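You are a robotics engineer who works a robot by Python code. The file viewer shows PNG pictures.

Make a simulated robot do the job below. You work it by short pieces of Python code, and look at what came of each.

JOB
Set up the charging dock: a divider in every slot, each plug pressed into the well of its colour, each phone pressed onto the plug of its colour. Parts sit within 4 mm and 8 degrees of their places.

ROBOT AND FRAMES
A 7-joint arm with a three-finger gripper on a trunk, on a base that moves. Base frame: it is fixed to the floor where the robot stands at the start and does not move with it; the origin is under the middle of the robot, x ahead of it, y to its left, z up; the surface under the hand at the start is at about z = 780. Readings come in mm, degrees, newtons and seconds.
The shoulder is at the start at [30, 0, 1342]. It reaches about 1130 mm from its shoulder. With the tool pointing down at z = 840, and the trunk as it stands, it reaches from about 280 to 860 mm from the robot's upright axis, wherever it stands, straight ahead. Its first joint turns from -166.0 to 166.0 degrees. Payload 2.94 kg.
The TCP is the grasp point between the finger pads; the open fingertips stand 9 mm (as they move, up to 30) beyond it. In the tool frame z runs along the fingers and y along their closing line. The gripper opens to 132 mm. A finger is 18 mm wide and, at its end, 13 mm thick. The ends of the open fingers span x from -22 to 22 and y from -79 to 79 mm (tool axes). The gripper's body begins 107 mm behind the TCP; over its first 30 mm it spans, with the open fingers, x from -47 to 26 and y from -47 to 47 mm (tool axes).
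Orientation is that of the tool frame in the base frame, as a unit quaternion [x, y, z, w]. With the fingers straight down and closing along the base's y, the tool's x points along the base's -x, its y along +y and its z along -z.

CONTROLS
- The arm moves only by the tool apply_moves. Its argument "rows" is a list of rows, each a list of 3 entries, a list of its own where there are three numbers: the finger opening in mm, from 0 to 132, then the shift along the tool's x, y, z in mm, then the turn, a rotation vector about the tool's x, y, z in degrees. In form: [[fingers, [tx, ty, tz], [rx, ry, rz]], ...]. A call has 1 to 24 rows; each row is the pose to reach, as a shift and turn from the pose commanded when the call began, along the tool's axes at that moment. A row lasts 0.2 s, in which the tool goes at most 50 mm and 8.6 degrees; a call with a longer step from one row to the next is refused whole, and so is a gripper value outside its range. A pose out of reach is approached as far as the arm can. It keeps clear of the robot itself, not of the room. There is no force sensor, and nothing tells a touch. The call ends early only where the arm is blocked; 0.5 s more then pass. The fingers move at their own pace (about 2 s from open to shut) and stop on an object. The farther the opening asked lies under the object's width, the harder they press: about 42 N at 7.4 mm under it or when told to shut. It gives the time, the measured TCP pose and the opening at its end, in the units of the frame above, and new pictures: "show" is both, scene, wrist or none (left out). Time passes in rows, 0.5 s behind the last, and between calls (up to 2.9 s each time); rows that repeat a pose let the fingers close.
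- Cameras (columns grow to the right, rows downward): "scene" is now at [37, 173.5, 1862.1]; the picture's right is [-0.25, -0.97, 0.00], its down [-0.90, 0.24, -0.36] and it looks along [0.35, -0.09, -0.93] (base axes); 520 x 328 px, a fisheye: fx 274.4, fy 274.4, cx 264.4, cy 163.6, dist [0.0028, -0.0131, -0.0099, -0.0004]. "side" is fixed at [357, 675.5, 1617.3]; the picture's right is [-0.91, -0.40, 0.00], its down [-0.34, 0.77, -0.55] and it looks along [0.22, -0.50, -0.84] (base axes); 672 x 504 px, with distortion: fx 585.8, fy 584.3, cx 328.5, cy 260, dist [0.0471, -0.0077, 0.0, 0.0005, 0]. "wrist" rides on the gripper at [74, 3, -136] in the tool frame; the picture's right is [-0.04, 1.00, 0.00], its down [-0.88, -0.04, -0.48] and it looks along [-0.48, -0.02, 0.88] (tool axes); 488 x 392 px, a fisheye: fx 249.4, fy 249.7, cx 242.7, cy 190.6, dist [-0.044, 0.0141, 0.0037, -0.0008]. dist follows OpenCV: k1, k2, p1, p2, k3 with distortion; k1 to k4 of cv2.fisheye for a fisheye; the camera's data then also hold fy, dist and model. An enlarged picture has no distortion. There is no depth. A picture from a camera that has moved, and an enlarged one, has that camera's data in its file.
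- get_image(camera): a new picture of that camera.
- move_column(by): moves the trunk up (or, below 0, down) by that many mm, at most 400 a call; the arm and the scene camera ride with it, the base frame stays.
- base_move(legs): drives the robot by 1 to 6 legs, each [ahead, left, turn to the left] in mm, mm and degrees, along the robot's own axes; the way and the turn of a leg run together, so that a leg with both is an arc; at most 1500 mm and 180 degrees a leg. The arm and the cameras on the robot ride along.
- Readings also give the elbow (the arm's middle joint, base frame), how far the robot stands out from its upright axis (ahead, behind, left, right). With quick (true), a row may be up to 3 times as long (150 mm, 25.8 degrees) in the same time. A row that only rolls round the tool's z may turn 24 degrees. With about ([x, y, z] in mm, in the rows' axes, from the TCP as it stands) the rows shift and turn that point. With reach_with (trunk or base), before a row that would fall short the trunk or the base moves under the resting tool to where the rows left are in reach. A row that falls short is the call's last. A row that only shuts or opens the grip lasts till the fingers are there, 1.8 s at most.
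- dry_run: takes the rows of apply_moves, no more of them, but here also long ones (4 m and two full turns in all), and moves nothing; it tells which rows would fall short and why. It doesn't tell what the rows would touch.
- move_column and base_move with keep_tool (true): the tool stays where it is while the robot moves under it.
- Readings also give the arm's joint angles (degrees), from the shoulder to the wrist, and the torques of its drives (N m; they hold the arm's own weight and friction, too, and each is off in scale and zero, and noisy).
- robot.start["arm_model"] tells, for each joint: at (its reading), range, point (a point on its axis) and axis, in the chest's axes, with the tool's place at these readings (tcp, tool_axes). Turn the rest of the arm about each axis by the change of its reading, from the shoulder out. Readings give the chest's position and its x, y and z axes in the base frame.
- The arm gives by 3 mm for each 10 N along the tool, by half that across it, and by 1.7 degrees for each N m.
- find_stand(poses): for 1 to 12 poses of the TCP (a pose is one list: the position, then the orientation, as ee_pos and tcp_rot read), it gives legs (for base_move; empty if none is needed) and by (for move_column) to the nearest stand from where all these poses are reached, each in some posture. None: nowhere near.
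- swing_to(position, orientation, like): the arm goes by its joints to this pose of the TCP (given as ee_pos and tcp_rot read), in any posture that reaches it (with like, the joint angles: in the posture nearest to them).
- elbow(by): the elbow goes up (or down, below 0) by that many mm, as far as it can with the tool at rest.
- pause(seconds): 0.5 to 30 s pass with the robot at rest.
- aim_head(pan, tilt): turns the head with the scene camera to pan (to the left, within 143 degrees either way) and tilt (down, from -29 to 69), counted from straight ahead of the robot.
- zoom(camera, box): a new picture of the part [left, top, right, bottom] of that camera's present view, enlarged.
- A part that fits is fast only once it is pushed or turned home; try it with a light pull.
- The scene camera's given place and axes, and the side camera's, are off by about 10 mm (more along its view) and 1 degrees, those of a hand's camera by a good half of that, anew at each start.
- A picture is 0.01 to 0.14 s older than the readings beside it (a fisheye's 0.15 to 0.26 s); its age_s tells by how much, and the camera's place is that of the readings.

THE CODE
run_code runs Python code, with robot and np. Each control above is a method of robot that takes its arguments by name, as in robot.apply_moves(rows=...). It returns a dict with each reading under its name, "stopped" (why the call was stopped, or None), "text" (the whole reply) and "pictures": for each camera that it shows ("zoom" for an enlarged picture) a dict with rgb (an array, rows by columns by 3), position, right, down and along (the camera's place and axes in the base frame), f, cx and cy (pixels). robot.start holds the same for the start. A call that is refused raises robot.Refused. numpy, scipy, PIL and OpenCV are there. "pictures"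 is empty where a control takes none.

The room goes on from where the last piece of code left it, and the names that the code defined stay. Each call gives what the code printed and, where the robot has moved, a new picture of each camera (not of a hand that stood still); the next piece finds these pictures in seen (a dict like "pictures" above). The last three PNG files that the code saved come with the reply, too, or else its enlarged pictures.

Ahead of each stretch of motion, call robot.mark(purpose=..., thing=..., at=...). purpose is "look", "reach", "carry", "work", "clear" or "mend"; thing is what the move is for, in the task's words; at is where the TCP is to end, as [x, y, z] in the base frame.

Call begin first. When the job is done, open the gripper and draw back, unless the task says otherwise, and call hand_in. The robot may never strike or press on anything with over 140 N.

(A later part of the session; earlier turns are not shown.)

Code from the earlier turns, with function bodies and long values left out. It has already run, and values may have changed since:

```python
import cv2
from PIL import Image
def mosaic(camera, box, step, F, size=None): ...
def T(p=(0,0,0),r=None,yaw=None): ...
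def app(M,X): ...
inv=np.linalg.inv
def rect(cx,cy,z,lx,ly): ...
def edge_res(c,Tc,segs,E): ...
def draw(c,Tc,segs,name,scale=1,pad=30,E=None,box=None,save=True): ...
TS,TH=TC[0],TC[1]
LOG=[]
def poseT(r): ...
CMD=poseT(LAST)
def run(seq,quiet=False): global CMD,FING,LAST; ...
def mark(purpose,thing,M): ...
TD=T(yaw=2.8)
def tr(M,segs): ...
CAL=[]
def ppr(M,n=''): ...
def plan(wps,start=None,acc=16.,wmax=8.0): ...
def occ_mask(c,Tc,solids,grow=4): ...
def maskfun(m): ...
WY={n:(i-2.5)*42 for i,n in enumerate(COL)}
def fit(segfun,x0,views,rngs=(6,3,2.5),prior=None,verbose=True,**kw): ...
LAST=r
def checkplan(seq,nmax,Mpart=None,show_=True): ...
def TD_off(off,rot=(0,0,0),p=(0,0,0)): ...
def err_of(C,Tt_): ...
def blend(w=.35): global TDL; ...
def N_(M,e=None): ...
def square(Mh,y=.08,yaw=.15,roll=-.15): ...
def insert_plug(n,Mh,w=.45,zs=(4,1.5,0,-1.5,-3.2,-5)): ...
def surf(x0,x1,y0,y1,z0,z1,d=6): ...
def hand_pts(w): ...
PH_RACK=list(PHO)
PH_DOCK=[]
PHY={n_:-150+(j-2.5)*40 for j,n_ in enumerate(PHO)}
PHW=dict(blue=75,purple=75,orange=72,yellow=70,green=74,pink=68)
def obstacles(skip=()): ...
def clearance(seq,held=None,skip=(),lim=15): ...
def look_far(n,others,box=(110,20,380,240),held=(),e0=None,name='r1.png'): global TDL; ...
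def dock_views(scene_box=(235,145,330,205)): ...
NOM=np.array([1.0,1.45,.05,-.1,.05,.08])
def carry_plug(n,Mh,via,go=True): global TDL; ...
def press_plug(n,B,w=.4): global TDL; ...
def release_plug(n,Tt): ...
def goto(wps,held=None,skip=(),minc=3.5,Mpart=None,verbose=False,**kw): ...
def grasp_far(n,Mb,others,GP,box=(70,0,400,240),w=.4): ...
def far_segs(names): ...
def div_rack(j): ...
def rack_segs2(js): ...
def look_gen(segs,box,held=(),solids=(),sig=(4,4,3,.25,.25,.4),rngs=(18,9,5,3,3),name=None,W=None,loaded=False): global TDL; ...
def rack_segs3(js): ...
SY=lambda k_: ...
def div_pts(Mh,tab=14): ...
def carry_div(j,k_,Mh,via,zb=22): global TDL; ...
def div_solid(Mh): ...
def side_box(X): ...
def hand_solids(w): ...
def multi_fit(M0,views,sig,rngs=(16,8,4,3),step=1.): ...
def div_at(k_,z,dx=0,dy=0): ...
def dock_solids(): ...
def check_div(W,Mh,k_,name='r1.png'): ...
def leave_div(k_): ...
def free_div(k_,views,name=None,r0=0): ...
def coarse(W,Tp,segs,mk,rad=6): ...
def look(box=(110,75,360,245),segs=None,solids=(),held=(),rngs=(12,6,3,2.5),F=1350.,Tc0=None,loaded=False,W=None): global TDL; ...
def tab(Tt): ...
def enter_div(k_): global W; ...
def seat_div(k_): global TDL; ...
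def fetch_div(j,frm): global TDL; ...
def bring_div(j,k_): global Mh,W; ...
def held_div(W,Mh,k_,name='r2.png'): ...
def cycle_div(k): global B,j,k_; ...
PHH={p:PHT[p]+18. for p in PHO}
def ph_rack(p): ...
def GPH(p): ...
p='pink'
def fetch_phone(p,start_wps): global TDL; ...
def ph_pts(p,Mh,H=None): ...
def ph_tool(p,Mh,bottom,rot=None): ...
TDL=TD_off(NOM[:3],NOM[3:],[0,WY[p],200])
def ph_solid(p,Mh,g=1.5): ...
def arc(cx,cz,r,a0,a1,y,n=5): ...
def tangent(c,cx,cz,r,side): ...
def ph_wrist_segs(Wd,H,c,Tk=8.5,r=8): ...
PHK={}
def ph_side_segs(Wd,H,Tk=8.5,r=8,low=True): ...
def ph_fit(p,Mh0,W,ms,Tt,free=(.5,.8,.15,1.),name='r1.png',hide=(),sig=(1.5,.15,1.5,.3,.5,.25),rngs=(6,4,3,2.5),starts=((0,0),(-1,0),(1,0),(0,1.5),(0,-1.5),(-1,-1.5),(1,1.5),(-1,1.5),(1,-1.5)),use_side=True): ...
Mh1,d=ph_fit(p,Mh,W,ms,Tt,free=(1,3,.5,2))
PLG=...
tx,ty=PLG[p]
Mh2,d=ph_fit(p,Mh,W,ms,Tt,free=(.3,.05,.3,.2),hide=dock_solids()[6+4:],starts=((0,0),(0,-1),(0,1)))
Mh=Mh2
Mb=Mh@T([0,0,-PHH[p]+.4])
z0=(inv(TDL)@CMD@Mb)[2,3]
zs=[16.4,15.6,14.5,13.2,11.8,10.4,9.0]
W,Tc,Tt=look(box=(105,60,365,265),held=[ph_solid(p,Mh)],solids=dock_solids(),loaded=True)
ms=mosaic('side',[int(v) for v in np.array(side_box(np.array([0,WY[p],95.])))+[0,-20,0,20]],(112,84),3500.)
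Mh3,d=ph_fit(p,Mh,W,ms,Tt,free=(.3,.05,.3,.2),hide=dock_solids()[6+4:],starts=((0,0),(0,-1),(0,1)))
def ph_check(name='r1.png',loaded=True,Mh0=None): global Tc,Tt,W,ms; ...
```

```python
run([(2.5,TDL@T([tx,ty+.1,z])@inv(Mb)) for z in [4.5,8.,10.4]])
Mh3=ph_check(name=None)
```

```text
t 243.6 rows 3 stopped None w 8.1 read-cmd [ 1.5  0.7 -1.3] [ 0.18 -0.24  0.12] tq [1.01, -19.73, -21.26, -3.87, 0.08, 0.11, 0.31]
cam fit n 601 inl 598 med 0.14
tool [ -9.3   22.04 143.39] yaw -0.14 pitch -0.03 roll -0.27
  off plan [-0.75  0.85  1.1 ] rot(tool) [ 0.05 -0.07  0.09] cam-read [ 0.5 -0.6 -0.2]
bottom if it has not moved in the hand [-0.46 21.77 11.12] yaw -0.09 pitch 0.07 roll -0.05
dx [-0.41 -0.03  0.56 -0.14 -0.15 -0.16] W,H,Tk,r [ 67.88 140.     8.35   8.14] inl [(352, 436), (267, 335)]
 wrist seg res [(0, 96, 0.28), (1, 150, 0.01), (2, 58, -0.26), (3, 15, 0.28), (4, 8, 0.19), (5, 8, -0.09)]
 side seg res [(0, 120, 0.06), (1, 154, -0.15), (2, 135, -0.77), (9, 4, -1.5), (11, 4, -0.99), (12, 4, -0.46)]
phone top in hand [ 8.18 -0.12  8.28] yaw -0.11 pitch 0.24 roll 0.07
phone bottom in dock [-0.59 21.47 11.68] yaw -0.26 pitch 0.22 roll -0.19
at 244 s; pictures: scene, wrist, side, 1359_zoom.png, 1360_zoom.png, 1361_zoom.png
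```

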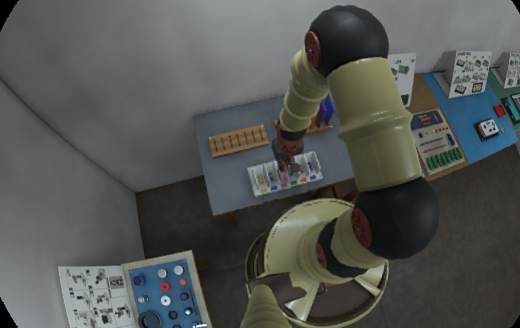

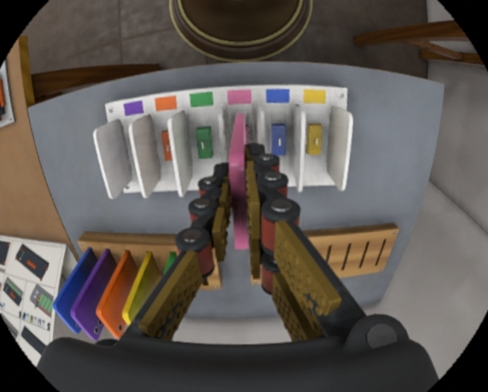

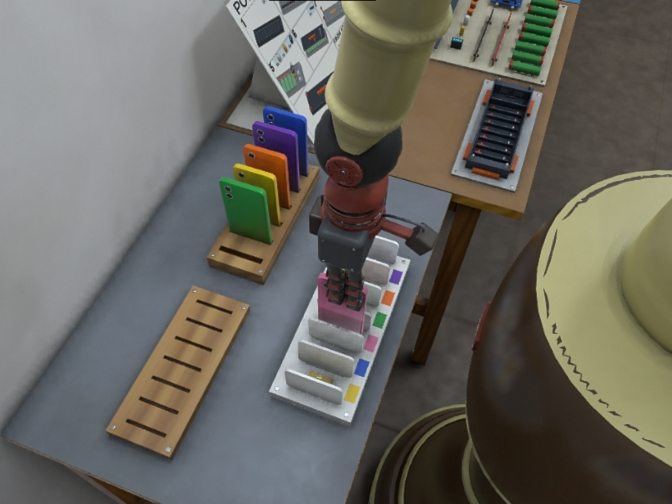

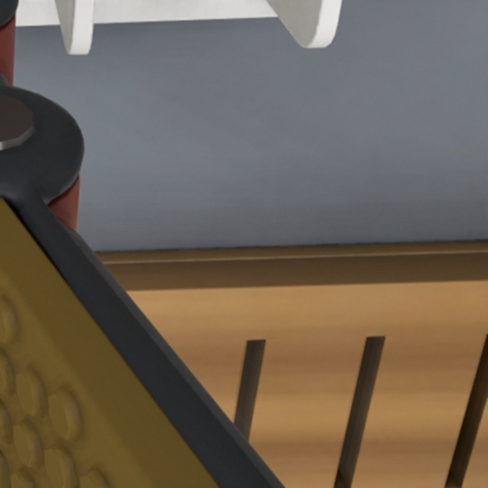

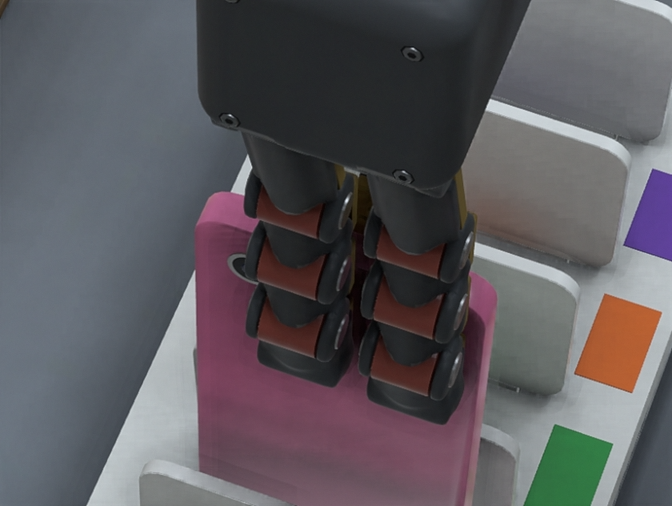

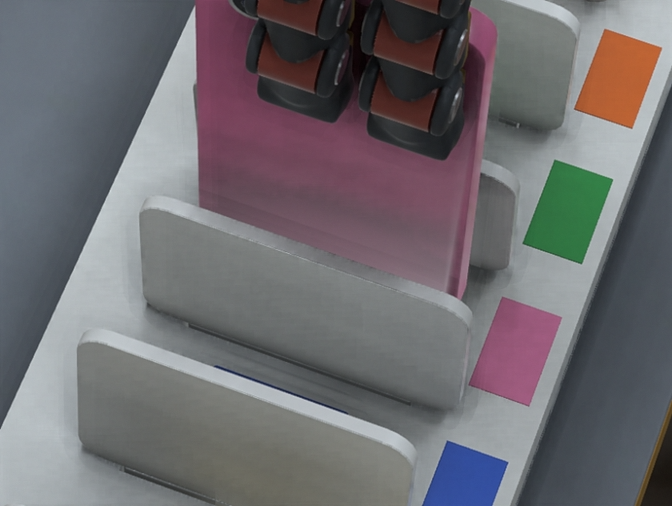

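```python
z1=robot.zoom(camera='wrist',box=[215,105,295,170])['pictures']['zoom']
segs=[]
for n_ in ('pink','blue','green'):
    segs+=rect(PLG[n_][0],PLG[n_][1],7.6,36,16)
a=draw(z1,Tc,segs,'',2.4,box=[0,0,z1['rgb'].shape[1],z1['rgb'].shape[0]],save=False)
Image.fromarray(a).save('r1.png')
Image.fromarray(cv2.resize(z1['rgb'],None,fx=2.4,fy=2.4,interpolation=cv2.INTER_CUBIC)).save('r2.png')
for C,r in LOG[-6:]: 
    print((inv(TD)@C)[:3,3].round(1),(inv(TD)@poseT(r))[:3,3].round(1),r['joint torques'],r['width'])
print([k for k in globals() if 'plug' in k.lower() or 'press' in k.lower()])
```

```text
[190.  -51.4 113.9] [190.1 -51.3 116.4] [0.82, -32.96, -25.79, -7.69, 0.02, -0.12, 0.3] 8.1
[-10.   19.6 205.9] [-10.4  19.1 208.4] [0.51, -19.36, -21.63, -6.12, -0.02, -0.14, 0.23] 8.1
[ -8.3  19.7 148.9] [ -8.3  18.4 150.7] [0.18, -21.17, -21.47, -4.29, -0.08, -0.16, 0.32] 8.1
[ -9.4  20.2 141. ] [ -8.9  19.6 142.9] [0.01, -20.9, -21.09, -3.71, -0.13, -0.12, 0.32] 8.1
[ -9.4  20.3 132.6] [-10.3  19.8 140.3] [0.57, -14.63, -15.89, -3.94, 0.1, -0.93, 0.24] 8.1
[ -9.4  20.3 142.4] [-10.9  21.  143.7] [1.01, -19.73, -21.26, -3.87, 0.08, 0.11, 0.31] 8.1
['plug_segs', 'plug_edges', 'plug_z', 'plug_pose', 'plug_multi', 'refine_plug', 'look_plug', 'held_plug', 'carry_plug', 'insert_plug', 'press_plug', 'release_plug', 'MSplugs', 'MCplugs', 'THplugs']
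at 244 s; pictures: r1.png, r2.png
```

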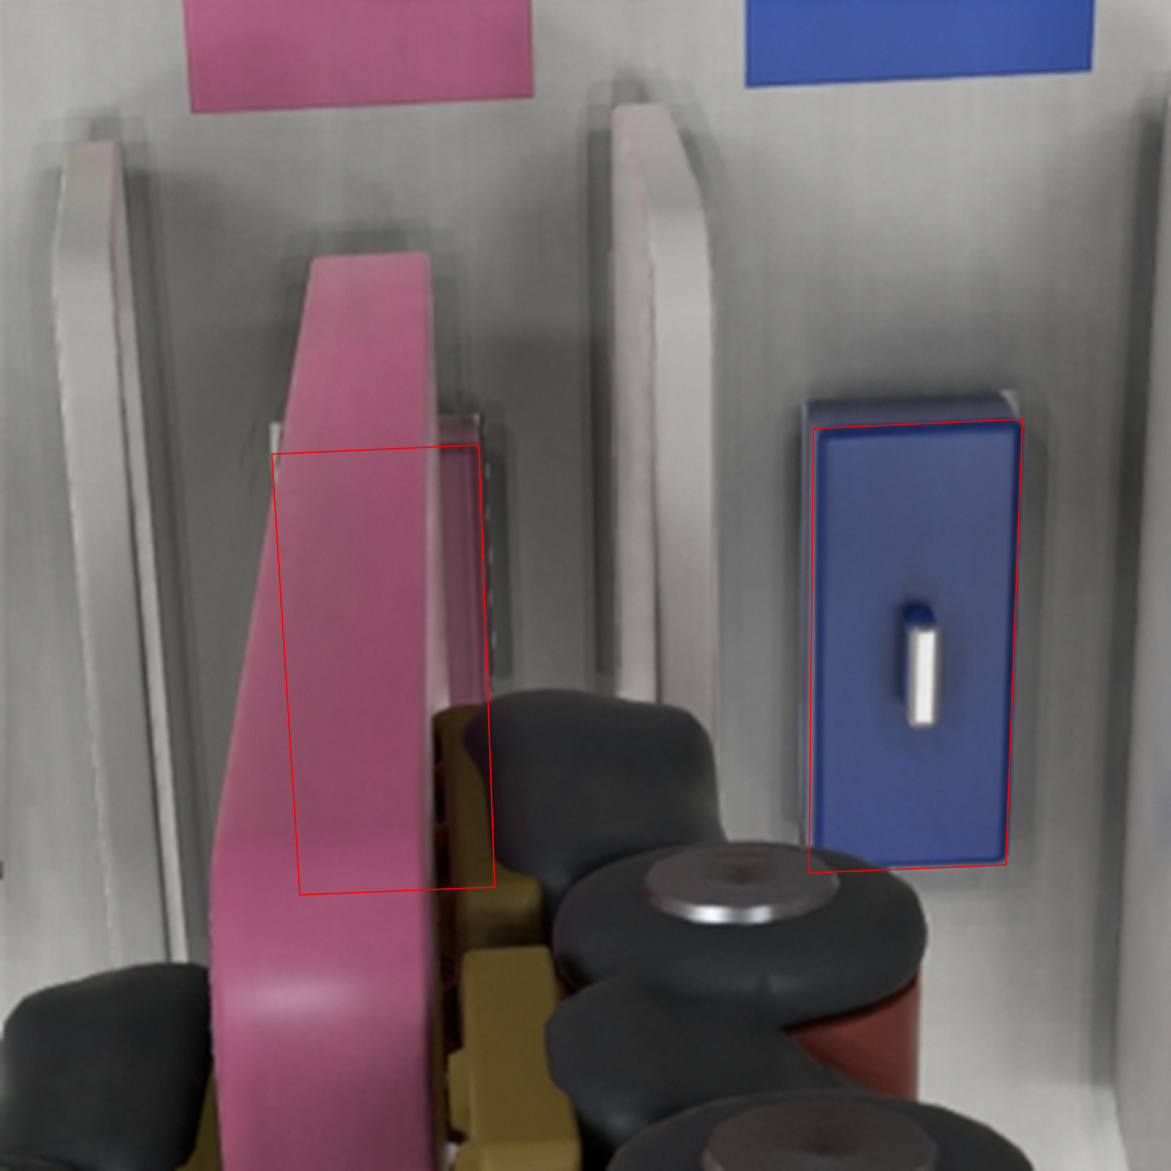

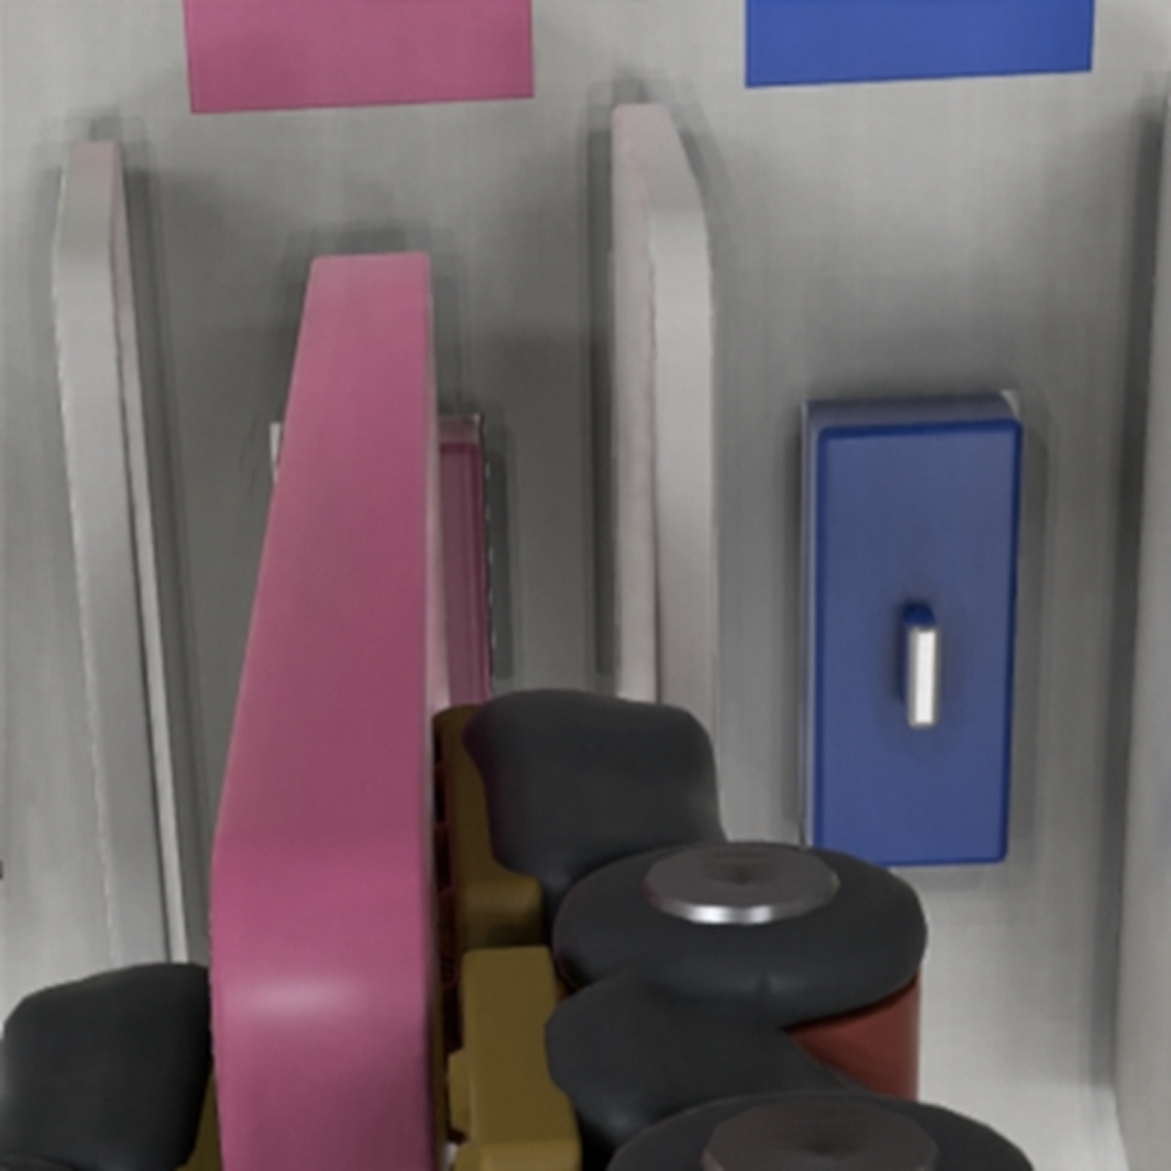

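```python
for i,(C,Tt_) in enumerate(CAL):
    D=inv(TD)@C
    tq=[r['joint torques'] for C2,r in LOG if np.allclose(C2,C)]
    tm=[r['time'] for C2,r in LOG if np.allclose(C2,C)]
    if abs(D[0,3])<30 and (D[2,3]<75 or i>len(CAL)-6): print(i,tm[-1:] ,'cmd',D[:3,3].round(1),'act z %.2f'%Tt_[2,3],'err',err_of(C,Tt_)[:3].round(2),tq[-1][1:4] if tq else '')
```

```text
0 [5.4] cmd [   3.1 -226.    63.6] act z 63.90 err [0.36 0.08 0.27] [-27.49, -21.33, -3.25]
1 [16.0] cmd [   7.1 -222.1   18.2] act z 19.48 err [1.85 1.29 1.33] [-29.26, -20.32, -2.78]
2 [17.4] cmd [  27.4 -173.    35.9] act z 36.81 err [2.29 1.89 0.87] [-28.67, -19.56, -2.61]
3 [20.4] cmd [  27.1 -173.5   10.9] act z 11.90 err [2.14 0.99 0.98] [-29.13, -19.98, -2.22]
4 [20.4] cmd [  27.1 -173.5   10.9] act z 11.01 err [1.69 1.98 0.09] [-29.13, -19.98, -2.22]
5 [20.4] cmd [  27.1 -173.5   10.9] act z 11.01 err [1.69 1.98 0.09] [-29.13, -19.98, -2.22]
6 [23.6] cmd [-3.9 60.8 39.3] act z 39.87 err [0.31 1.79 0.58] [-23.0, -19.18, -1.92]
7 [24.4] cmd [-1.3 61.  35.7] act z 35.09 err [ 1.27  1.32 -0.56] [-24.09, -19.06, -2.13]
8 [25.5] cmd [-1.9 61.3 30.6] act z 33.57 err [1.16 1.78 2.93] [-22.54, -19.59, -2.14]
9 [25.5] cmd [-1.9 61.3 30.6] act z 33.57 err [1.16 1.78 2.93] [-22.54, -19.59, -2.14]
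10 [25.5] cmd [-1.9 61.3 30.6] act z 30.73 err [0.83 1.3  0.1 ] [-22.54, -19.59, -2.14]
11 [26.6] cmd [-1.9 61.5 29.6] act z 30.29 err [1.09 1.35 0.66] [-22.45, -19.21, -2.1]
12 [28.9] cmd [-1.4 61.7 38.3] act z 38.23 err [ 1.48  1.79 -0.11] [-22.61, -16.08, 0.03]
13 [30.6] cmd [-1.4 61.7 25.3] act z 29.86 err [1.64 1.46 4.51] [-18.69, -14.12, -0.42]
14 [31.6] cmd [-1.4 61.8 21.3] act z 29.74 err [1.68 1.43 8.4 ] [-15.23, -9.53, -1.6]
15 [34.4] cmd [-1.4 61.7 32.4] act z 29.93 err [ 1.49  1.5  -2.52] [-23.73, -18.87, -1.1]
17 [41.3] cmd [ -0.9 103.7  43.6] act z 42.93 err [ 1.91  1.67 -0.71] [-25.09, -19.52, -1.65]
18 [43.7] cmd [  0.8 103.4  31.4] act z 31.39 err [ 1.31  1.69 -0.02] [-24.17, -17.91, -1.25]
19 [47.6] cmd [ -1.3 103.5  25.2] act z 32.49 err [1.36 1.5  7.31] [-16.19, -13.7, -2.15]
20 [50.3] cmd [ -1.4 103.5  35.2] act z 32.72 err [ 1.36  1.59 -2.46] [-24.28, -19.3, -1.61]
21 [56.2] cmd [-1.4 61.5 34.6] act z 31.71 err [ 0.19  1.31 -2.91] [-23.3, -18.98, -1.86]
24 [65.1] cmd [ -0.8 -23.2  42.9] act z 40.72 err [ 0.67  1.2  -2.17] [-29.17, -13.37, 1.14]
25 [66.9] cmd [ -1.  -22.4  31.9] act z 32.08 err [0.82 1.4  0.13] [-28.08, -16.08, 0.12]
26 [71.9] cmd [ -1.1 -22.4  34.6] act z 31.11 err [ 0.53  0.8  -3.48] [-34.29, -19.12, 1.48]
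27 [73.3] cmd [ -1.  -22.4  22.4] act z 29.85 err [0.37 1.02 7.45] [-21.58, -13.11, -1.58]
28 [76.2] cmd [ -1.  -22.4  32.5] act z 30.43 err [ 0.44  0.93 -2.07] [-28.04, -15.27, 1.29]
31 [86.6] cmd [-1.1 19.4 41.7] act z 43.72 err [-0.13 -0.14  1.98] [-27.71, -15.86, 1.41]
32 [88.1] cmd [-0.7 19.8 36.4] act z 37.17 err [0.2  0.63 0.77] [-27.13, -15.35, 1.89]
33 [89.9] cmd [-0.4 20.  29.9] act z 30.46 err [0.61 0.88 0.54] [-28.59, -16.58, 0.43]
34 [94.1] cmd [-0.8 19.8 24.3] act z 31.61 err [1.1  1.45 7.36] [-19.04, -11.38, -1.76]
37 [106.4] cmd [  -0.4 -106.6   43.7] act z 44.22 err [0.51 1.41 0.51] [-27.58, -17.38, -0.04]
38 [108.4] cmd [  -0.1 -106.6   31.1] act z 32.38 err [0.59 1.48 1.29] [-27.51, -17.27, -0.99]
39 [112.6] cmd [  -0.8 -106.4   24. ] act z 31.62 err [1.25 1.19 7.66] [-19.68, -12.69, -1.75]
42 [126.2] cmd [ -2.8 -64.6  44.4] act z 43.27 err [ 1.34  3.34 -1.15] [-24.33, -18.3, -0.93]
43 [127.5] cmd [ -2.8 -65.6  40.3] act z 40.81 err [2.46 2.   0.52] [-24.8, -18.4, -1.39]
44 [129.5] cmd [ -3.5 -64.9  32.2] act z 32.51 err [1.7  1.71 0.28] [-22.39, -16.56, 0.18]
45 [133.9] cmd [ -1.3 -64.5  24.4] act z 32.40 err [1.73 1.33 8.05] [-18.32, -14.33, -2.53]
48 [148.6] cmd [  -1.7 -127.    61.8] act z 61.29 err [ 1.89  1.12 -0.51] [-26.54, -19.96, -2.45]
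49 [150.2] cmd [  -1.7 -127.    48.3] act z 51.95 err [1.82 0.78 3.65] [-20.57, -14.74, -0.5]
50 [151.6] cmd [  -1.7 -127.    51.6] act z 50.77 err [ 2.38  1.76 -0.82] [-26.52, -18.9, -1.98]
51 [160.3] cmd [ -1.  -85.5  73.1] act z 71.54 err [ 2.36 -1.72 -1.6 ] [-26.0, -18.46, -1.16]
52 [162.3] cmd [ -0.5 -84.   71.3] act z 69.82 err [ 2.77 -0.03 -1.52] [-25.14, -18.95, -1.4]
53 [163.8] cmd [ -0.7 -84.7  64.6] act z 63.48 err [ 1.76  1.13 -1.09] [-25.95, -18.76, -1.76]
55 [177.0] cmd [  0.1 -43.7  61.9] act z 62.02 err [1.46 1.19 0.11] [-24.13, -19.79, -1.65]
57 [188.3] cmd [ 0.9 -0.8 69.2] act z 69.64 err [0.37 0.63 0.44] [-23.61, -20.04, -1.97]
58 [190.1] cmd [ 0.3 -1.  62.5] act z 63.71 err [-0.07  0.65  1.19] [-23.83, -19.19, -1.57]
60 [202.0] cmd [-3.6 40.4 65. ] act z 64.56 err [ 0.83  1.05 -0.41] [-23.43, -19.68, -2.17]
62 [212.9] cmd [-1.  81.7 70.4] act z 71.08 err [-0.03  1.8   0.63] [-23.44, -21.0, -2.34]
63 [214.6] cmd [-1.2 82.3 63.2] act z 63.54 err [0.97 2.2  0.32] [-23.47, -20.23, -2.66]
65 [226.1] cmd [ -2.4 124.5  62.9] act z 63.98 err [0.69 1.09 1.13] [-24.01, -19.87, -2.61]
66 [236.2] cmd [-10.   19.6 205.9] act z 207.06 err [-0.06  1.37  1.12] [-19.36, -21.63, -6.12]
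67 [238.2] cmd [ -8.3  19.7 148.9] act z 148.74 err [ 0.75  0.56 -0.18] [-21.17, -21.47, -4.29]
68 [240.3] cmd [ -9.4  20.2 141. ] act z 141.89 err [0.66 1.48 0.91] [-20.9, -21.09, -3.71]
69 [241.9] cmd [ -9.4  20.3 132.6] act z 140.19 err [1.16 1.29 7.61] [-14.63, -15.89, -3.94]
70 [243.6] cmd [ -9.4  20.3 142.4] act z 143.39 err [0.11 1.75 1.01] [-19.73, -21.26, -3.87]
at 244 s; pictures: none, as the robot has not moved
```

```python
TDL=TD_off([.7,1.45,1.0],[-.17,-.03,0],[0,WY[p],140])
mark('work','pink phone',TDL@T([tx,ty,8.])@inv(Mb))
run([(2.5,TDL@T([tx,ty,z])@inv(Mb)) for z in [9.5,7,4,1,-1.2,-2.5]])
Mh3=ph_check()
```

```text
t 245.5 rows 6 stopped None w 8.1 read-cmd [  0.2   0.1 -13.6] [0.06 0.11 0.11] tq [0.05, -9.78, -11.19, -3.15, 0.12, -1.66, 0.23]
cam fit n 601 inl 601 med 0.14
tool [ -8.17  21.49 139.98] yaw -0.13 pitch -0.30 roll -0.26
  off plan [ 0.38  0.41 10.59] rot(tool) [0.04 0.2  0.08] cam-read [ 0.1 -0.1 -2. ]
bottom if it has not moved in the hand [ 0.04 21.25  7.66] yaw -0.08 pitch -0.20 roll -0.04
dx [-0.16 -0.03  0.23 -0.12 -0.05 -0.1 ] W,H,Tk,r [ 67.87 140.     8.39   8.05] inl [(412, 448), (269, 340)]
 wrist seg res [(0, 95, 0.33), (1, 149, -0.06), (2, 59, -0.17), (3, 21, 0.35), (4, 8, 0.06), (5, 8, -0.07)]
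 side seg res [(0, 133, -0.0), (1, 155, 0.0), (2, 133, -0.43), (9, 4, -1.16), (11, 4, -1.65), (12, 4, -1.25)]
phone top in hand [ 8.48 -0.12  7.95] yaw -0.05 pitch 0.15 roll 0.09
phone bottom in dock [-0.02 20.98  7.89] yaw -0.18 pitch -0.15 roll -0.17
at 246 s; pictures: scene, wrist, side, r1.png
```

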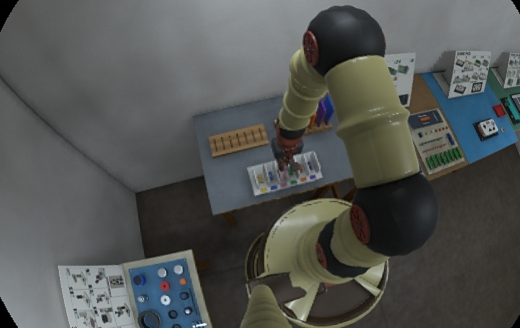

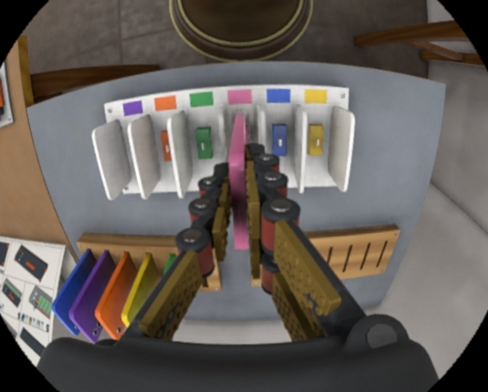

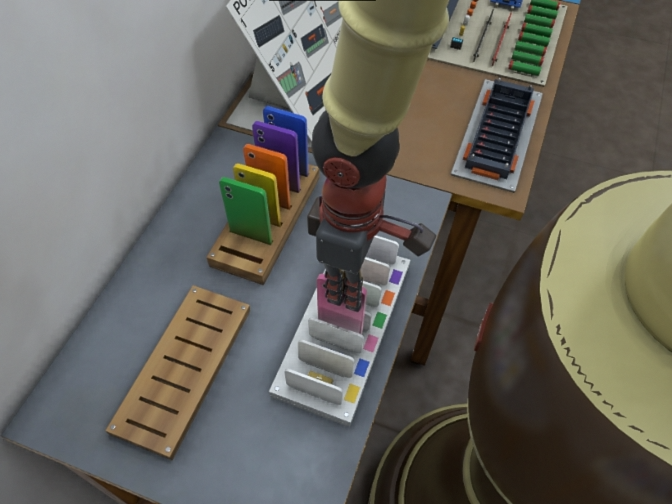

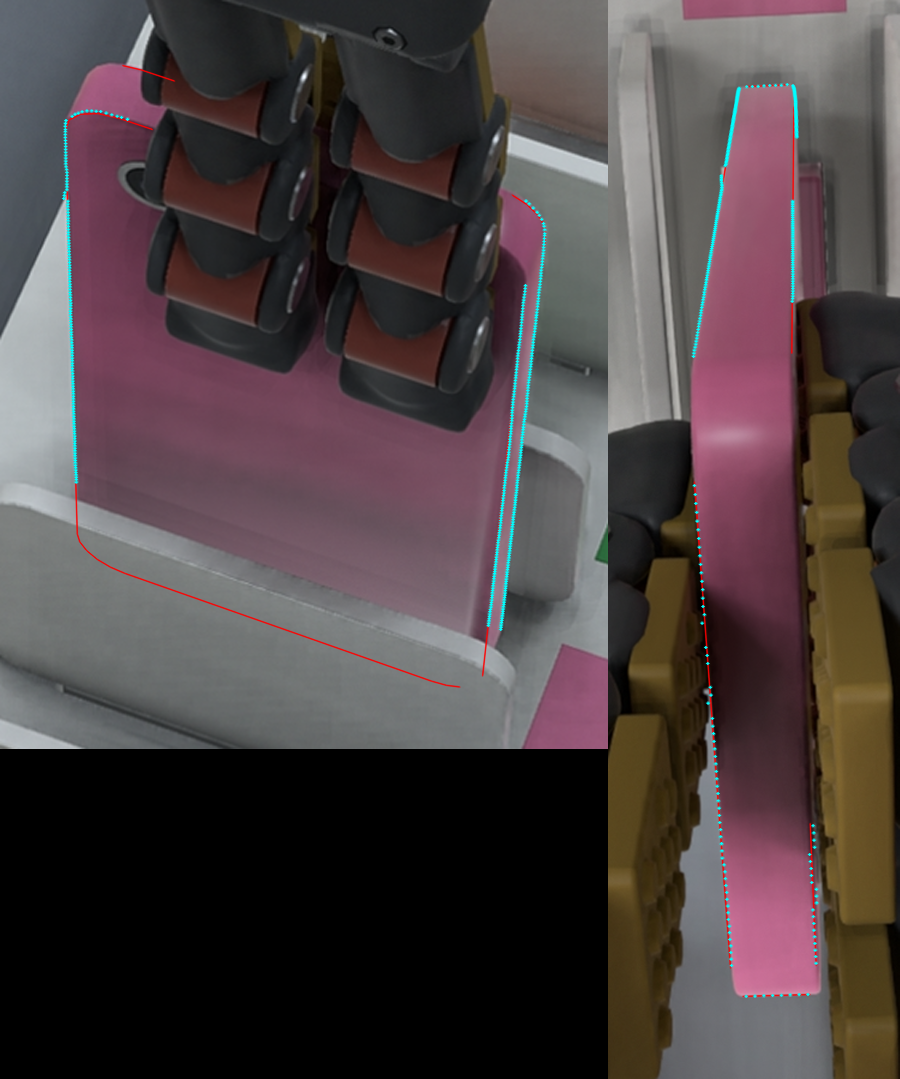

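```python
run([(2.5,TDL@T([tx,ty,z])@inv(Mb)) for z in [1,4.5,7,8.5,9.3]])
Mh3=ph_check(); print(err_of(*CAL[-1]))
```

```text
t 247.3 rows 5 stopped None w 8.1 read-cmd [ 0.6 -0.3 -2. ] [-0.05 -0.01  0.11] tq [0.06, -22.15, -22.12, -4.23, 0.34, -0.05, 0.11]
cam fit n 601 inl 601 med 0.14
tool [ -8.63  21.22 140.25] yaw -0.11 pitch -0.13 roll -0.17
  off plan [-0.08  0.13 -0.94] rot(tool) [-0.05  0.03  0.06] cam-read [ 0.1 -0.1 -2. ]
bottom if it has not moved in the hand [-0.02 21.18  7.95] yaw -0.06 pitch -0.03 roll 0.05
dx [-0.18 -0.04  0.23 -0.11 -0.06 -0.1 ] W,H,Tk,r [ 67.89 140.     8.38   8.05] inl [(412, 450), (272, 333)]
 wrist seg res [(0, 93, 0.35), (1, 150, -0.04), (2, 59, -0.24), (3, 15, 0.48), (4, 8, 0.03), (5, 8, -0.06)]
 side seg res [(0, 134, -0.0), (1, 155, 0.0), (2, 134, -0.38), (9, 4, -1.44), (11, 4, -1.45), (12, 4, -1.44)]
phone top in hand [ 8.46 -0.14  7.95] yaw -0.05 pitch 0.16 roll 0.11
phone bottom in dock [-0.08 20.94  8.18] yaw -0.16 pitch 0.03 roll -0.06
[ 0.62  1.58  0.06 -0.12  0.   -0.06]
at 248 s; pictures: scene, wrist, side, r1.png
```

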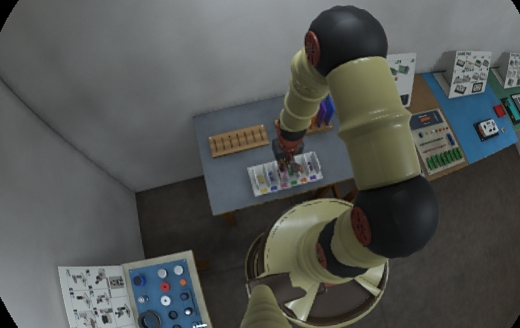

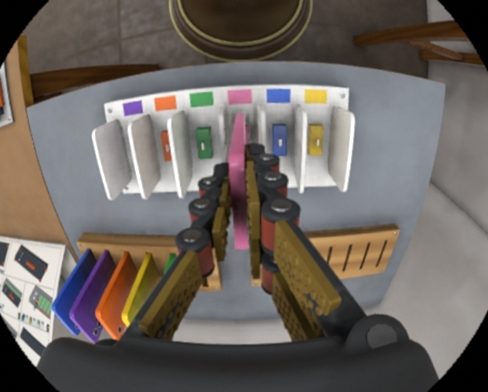

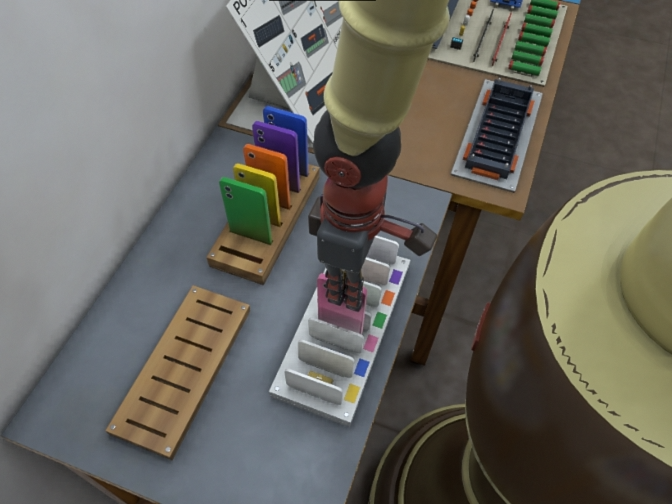

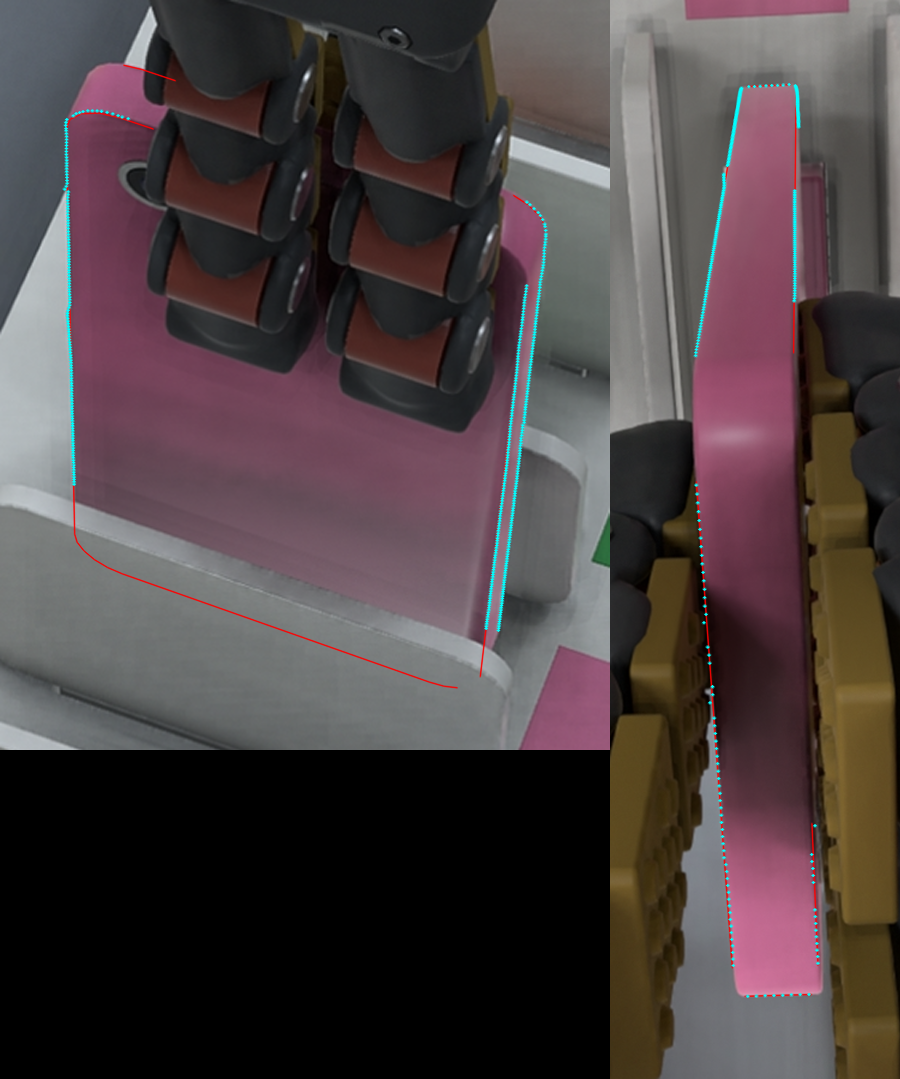

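```python
run([(2.5,TDL@T([tx,ty,10.0])@inv(Mb))])
Mh3=ph_check(); print(err_of(*CAL[-1]))
```

```text
t 248.3 rows 1 stopped None w 8.1 read-cmd [ 0.4  1.  -1.2] [-0.16 -0.13  0.11] tq [1.06, -23.21, -22.74, -3.73, -0.04, 0.18, 0.35]
cam fit n 596 inl 594 med 0.14
tool [ -9.    20.73 140.3 ] yaw -0.12 pitch 0.01 roll -0.03
  off plan [-0.45 -0.35 -1.59] rot(tool) [-0.19 -0.11  0.07] cam-read [-0.4 -1.5 -1.8]
bottom if it has not moved in the hand [-0.06 21.02  8.03] yaw -0.07 pitch 0.11 roll 0.19
dx [-0.17 -0.05  0.22 -0.06 -0.06 -0.1 ] W,H,Tk,r [ 67.89 140.     8.38   8.05] inl [(406, 442), (273, 334)]
 wrist seg res [(0, 88, 0.29), (1, 153, -0.05), (2, 61, -0.21), (3, 16, 0.43), (4, 8, 0.01), (5, 8, -0.07)]
 side seg res [(0, 125, -0.01), (1, 155, -0.0), (2, 134, -0.43), (9, 4, -1.5), (11, 4, -1.51), (12, 4, -1.36)]
phone top in hand [ 8.46 -0.17  7.94] yaw -0.05 pitch 0.16 roll 0.16
phone bottom in dock [-0.12 20.87  8.25] yaw -0.18 pitch 0.17 roll 0.13
[ 0.25  1.1  -0.59  0.02 -0.14 -0.07]
at 249 s; pictures: scene, wrist, side, r1.png
```

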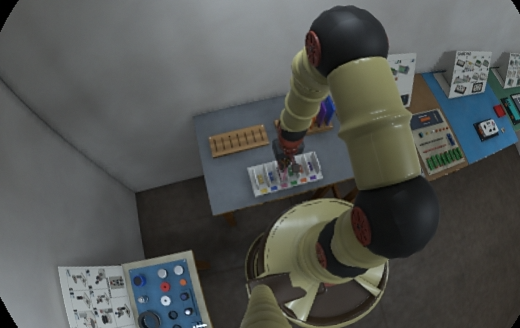

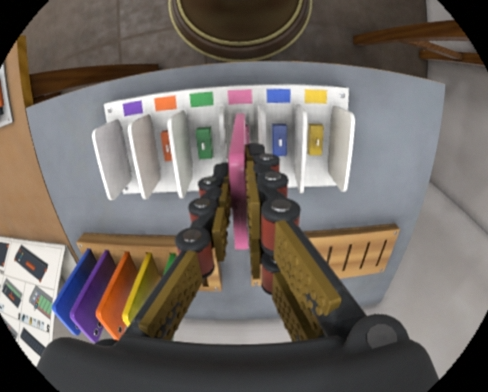

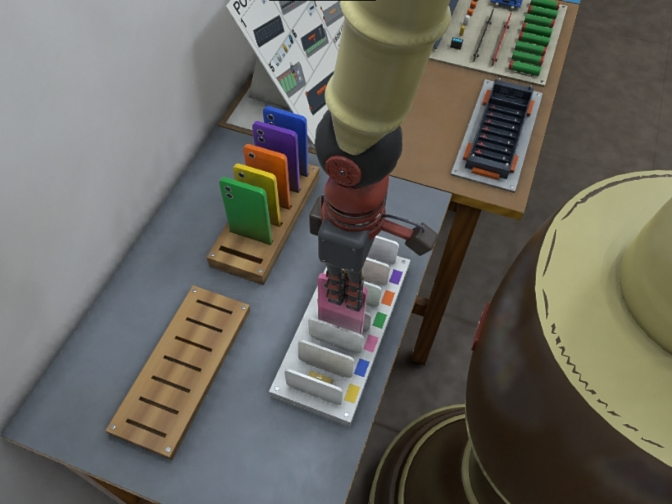

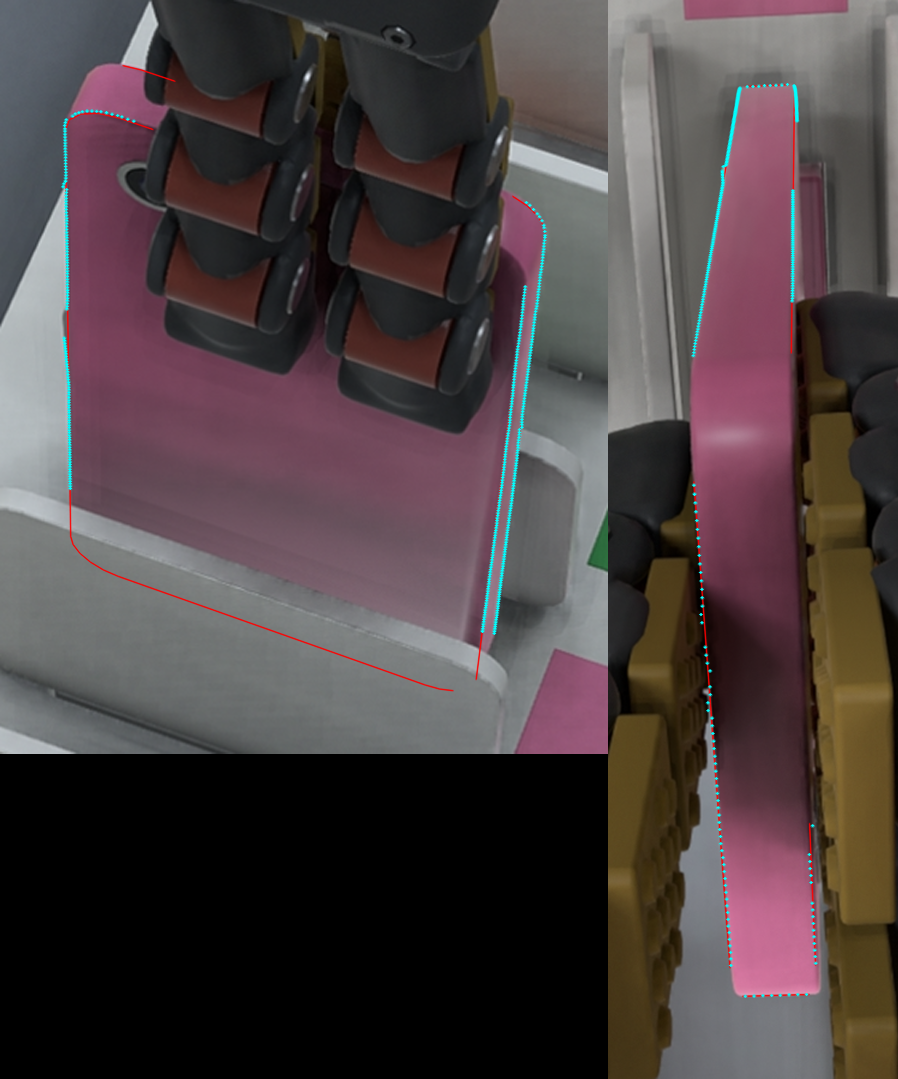

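```python
PHSEAT={}
def leave_phone():
    """open, and give the waypoint that lifts the fingers straight off the docked phones"""
    PH_DOCK.append(p); PHSEAT[p]=Tt@Mh3
    top=max(PHH[q]+8 for q in PH_DOCK if abs(WY[q]-WY[p])<50); topall=max(PHH[q]+8 for q in PH_DOCK)
    A=CMD.copy(); A[2,3]+=max(top+52,topall+46)-Tt[2,3]
    mark('clear',p+' phone',A); run([(21,CMD)]); assert LAST['width']>17
    return [dict(M=CMD@T([0,0,-26]),v=20),dict(M=A,r=14)]
sw=leave_phone()
p='green'
fetch_phone(p,sw)
```

```text
t 249.7 rows 1 stopped None w 20.6 read-cmd [-0.5 -0.9 -2. ] [-0.05 -0.01  0.11] tq [0.63, -19.72, -20.83, -4.16, 0.06, 0.05, 0.24]
clearances {'hand-dpink': (5.9, 1), 'hand-rgreen': (5.0, 10), 'hand-ryellow': (5.2, 12)}
t 254.3 rows 14 stopped None w 8.5 read-cmd [-0.2 -1.1 -0.9] [0.09 0.28 0.09] tq [0.32, -32.86, -26.19, -8.2, 0.18, -0.18, 0.22]
at 254 s; pictures: scene, wrist, side
```

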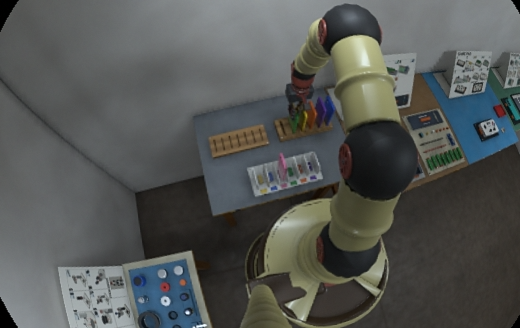

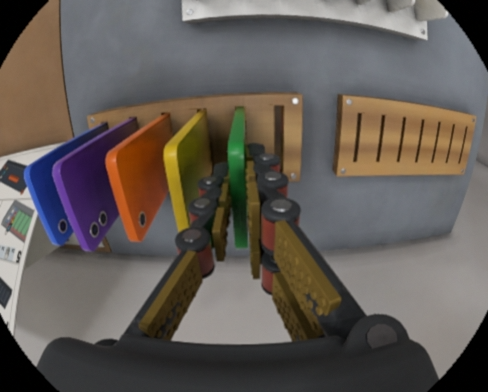

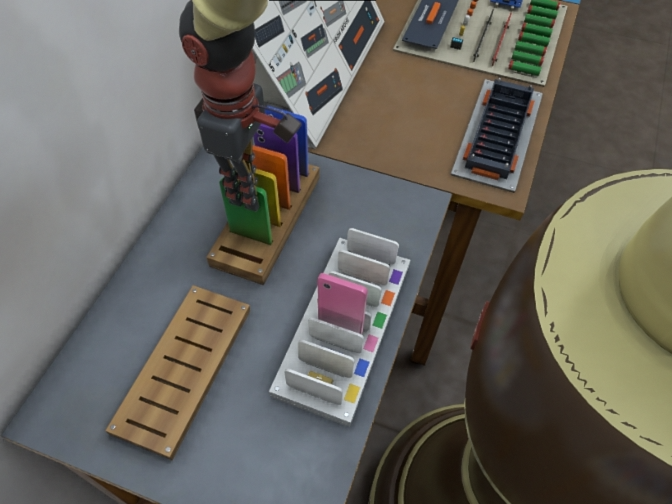

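```python
def free_phone(q,views,name=None):
    """pose of a docked phone from pictures (picture, camera pose in dock, mask)"""
    H=PHH[q]; Mx=lambda x:T([PLG[q][0],PLG[q][1],8])@T(x[:3],x[3:])@T([0,0,H]); S0=ph_side_segs(PHW[q]-.15,H,PHK.get(q,8.4),8); S0=S0[:3]+S0[4:13]+[((-PHW[q]/2+8,sy*PHK.get(q,8.4)/2,0),(PHW[q]/2-8,sy*PHK.get(q,8.4)/2,0)) for sy in (1,-1)]
    c,t,m=views[0]
    x,Es=fit(lambda x,i:tr(Mx(x),S0),np.zeros(6),[(c,t,1.)],rngs=(7,4,2.5),prior=lambda y:2*y/np.array([.3,.15,3,3,3,3]),verbose=False,step=1,trim=.3,thr=2.,mask=m)
    r=edge_res(c,t,tr(Mx(x),S0),Es[0]); print(q,'inl',int((abs(r)<.8).sum()),len(r)); ppr(Mx(x)@T([0,0,-H]),'  foot')
    if name: draw(c,t,tr(Mx(x),S0),name,1.3,E=Es[0],pad=60)
    return Mx(x)
ms=mosaic('side',[int(v) for v in np.array(side_box(np.array([0,21,90.])))+[0,-22,0,22]],(112,84),3500.)
free_phone('pink',[(ms,TS,maskfun(occ_mask(ms,TS,[S for S in dock_solids() if S[:,1].mean()>31],4)))],'r2.png')
def carry_phone(p,zh=19.5,go=True):
    global TDL,Mh,Mb,tx,ty
    Mh=inv(GPH(p)); Mb=Mh@T([0,0,-PHH[p]]); tx,ty=PLG[p]; y0=PHY[p]
    if p in PH_RACK: PH_RACK.remove(p)
    PHK[p]=LAST['width']+.3
    TDL=TD_off([.8,1.45,.6],NOM[3:],[0,ty,150]); P=lambda b:TDL@T(b)@inv(Mb)
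    blocked=[q for q in PH_DOCK if min(y0,ty)-30<WY[q]<max(y0,ty)+30 or abs(WY[q]-ty)<50]
    wps=[dict(M=N_(ph_tool(p,Mh,[200,y0,4])),v=16),dict(M=P([200,y0,50]),r=26)]
    if abs(ty-y0)>110: wps+=[dict(M=P([122,y0+.22*(ty-y0),72]),r=45),dict(M=P([108,ty,84]),r=40)]
    else: wps+=[dict(M=P([95,ty-.1*(ty-y0),84]),r=45)]
    wps+=[dict(M=P([tx,ty,80]),r=24),dict(M=P([tx,ty,38]),v=22),dict(M=P([tx,ty,zh]),v=9)]
    seq=plan(wps); checkplan(seq,24,Mb,show_=not go); b=clearance(seq,held=ph_pts(p,Mh),skip=('prack',))
    assert all(v[0]>4 for v in b.values())
    if go:
        mark('carry',p+' phone',P([tx,ty,8])); run(seq)
carry_phone(p,go=False)
```

```text
pink inl 440 458
  foot [-0.15 20.93  8.58] yaw 0.18 pitch 0.15 roll 0.19
  2.5 [199.88 -89.75  -9.83] yaw 0.00 pitch -0.00 roll -0.00
  2.5 [199.9  -89.73   5.88] yaw -0.00 pitch -0.00 roll 0.00
  2.5 [199.84 -89.81  30.5 ] yaw -0.00 pitch -0.00 roll 0.00
  2.5 [177.8  -76.97  57.19] yaw -0.00 pitch -0.00 roll 0.00
  2.5 [140.4  -55.01  69.3 ] yaw -0.00 pitch -0.00 roll 0.00
  2.5 [101.13 -35.68  79.36] yaw -0.00 pitch -0.00 roll 0.00
  2.5 [ 57.46 -25.77  82.33] yaw -0.00 pitch -0.00 roll 0.00
  2.5 [ 19.62 -22.91  80.63] yaw -0.00 pitch -0.00 roll 0.00
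  2.5 [  1.29 -21.59  67.34] yaw -0.00 pitch -0.00 roll 0.00
  2.5 [  0.11 -21.5   46.28] yaw -0.00 pitch -0.00 roll 0.00
  2.5 [  0.11 -21.5   34.59] yaw -0.00 pitch -0.00 roll 0.00
  2.5 [  0.11 -21.5   25.78] yaw -0.00 pitch -0.00 roll 0.00
  2.5 [  0.11 -21.5   19.5 ] yaw -0.00 pitch -0.00 roll 0.00
clearances {'hand-ryellow': (11.5, 0), 'held-table': (7.9, 0), 'held-div2': (14.4, 9), 'held-div3': (14.9, 9), 'held-tonguegreen': (5.0, 12), 'held-pluggreen': (11.0, 12)}
at 254 s; pictures: r2.png
```

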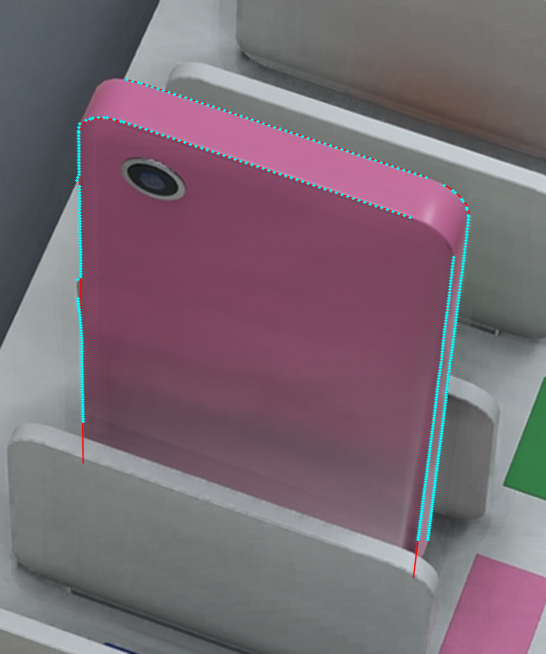

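```python
carry_phone(p)
def ph_hover():
    global W,Tc,Tt,ms,Mh,Mb
    W,Tc,Tt=look(box=(105,60,365,265),held=[ph_solid(p,Mh,3)],solids=dock_solids())
    ms=mosaic('side',[int(v) for v in np.array(side_box(app(Tt@Mh,[0,0,-PHH[p]/2+5])))+[0,-24,0,24]],(112,84),3500.)
    hide=[S for S in dock_solids() if S[:,1].mean()>WY[p]+10]
    Mh,d=ph_fit(p,Mh,W,ms,Tt,free=(.6,.05,.3,.3),hide=hide)
    Mb=Mh@T([0,0,-PHH[p]]); return d
d=ph_hover()
```

```text
clearances {'hand-ryellow': (11.5, 0), 'held-table': (7.9, 0), 'held-div2': (14.4, 9), 'held-div3': (14.9, 9), 'held-tonguegreen': (5.0, 12), 'held-pluggreen': (11.0, 12)}
t 257.3 rows 13 stopped None w 8.5 read-cmd [ 1.6  0.7 -3.4] [0.09 0.28 0.09] tq [0.87, -19.4, -21.57, -5.12, 0.03, -0.01, 0.28]
cam fit n 600 inl 599 med 0.14
tool [ -6.33 -20.78 168.67] yaw -0.12 pitch -0.08 roll -0.07
  off plan [-0.44  0.72  1.17] rot(tool) [0.07 0.08 0.12] cam-read [ 1.1 -0.2 -1.7]
dx [-0.61 -0.03  0.04  0.04 -0.07  0.07] W,H,Tk,r [ 73.78 156.     8.38   7.95] inl [(454, 465), (407, 444)]
 wrist seg res [(0, 175, 0.02), (1, 174, -0.06), (2, 66, -0.13), (3, 21, -1.58), (4, 8, -0.04)]
 side seg res [(0, 92, -0.13), (1, 174, 0.09), (2, 166, -0.43), (9, 4, -0.33), (11, 4, -0.96), (12, 4, -0.53)]
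phone top in hand [ 5.35 -0.05  8.04] yaw 0.07 pitch 0.07 roll 0.04
phone bottom in dock [ -1.   -20.91  20.7 ] yaw -0.05 pitch -0.01 roll -0.03
at 258 s; pictures: scene, wrist, side, r1.png
```

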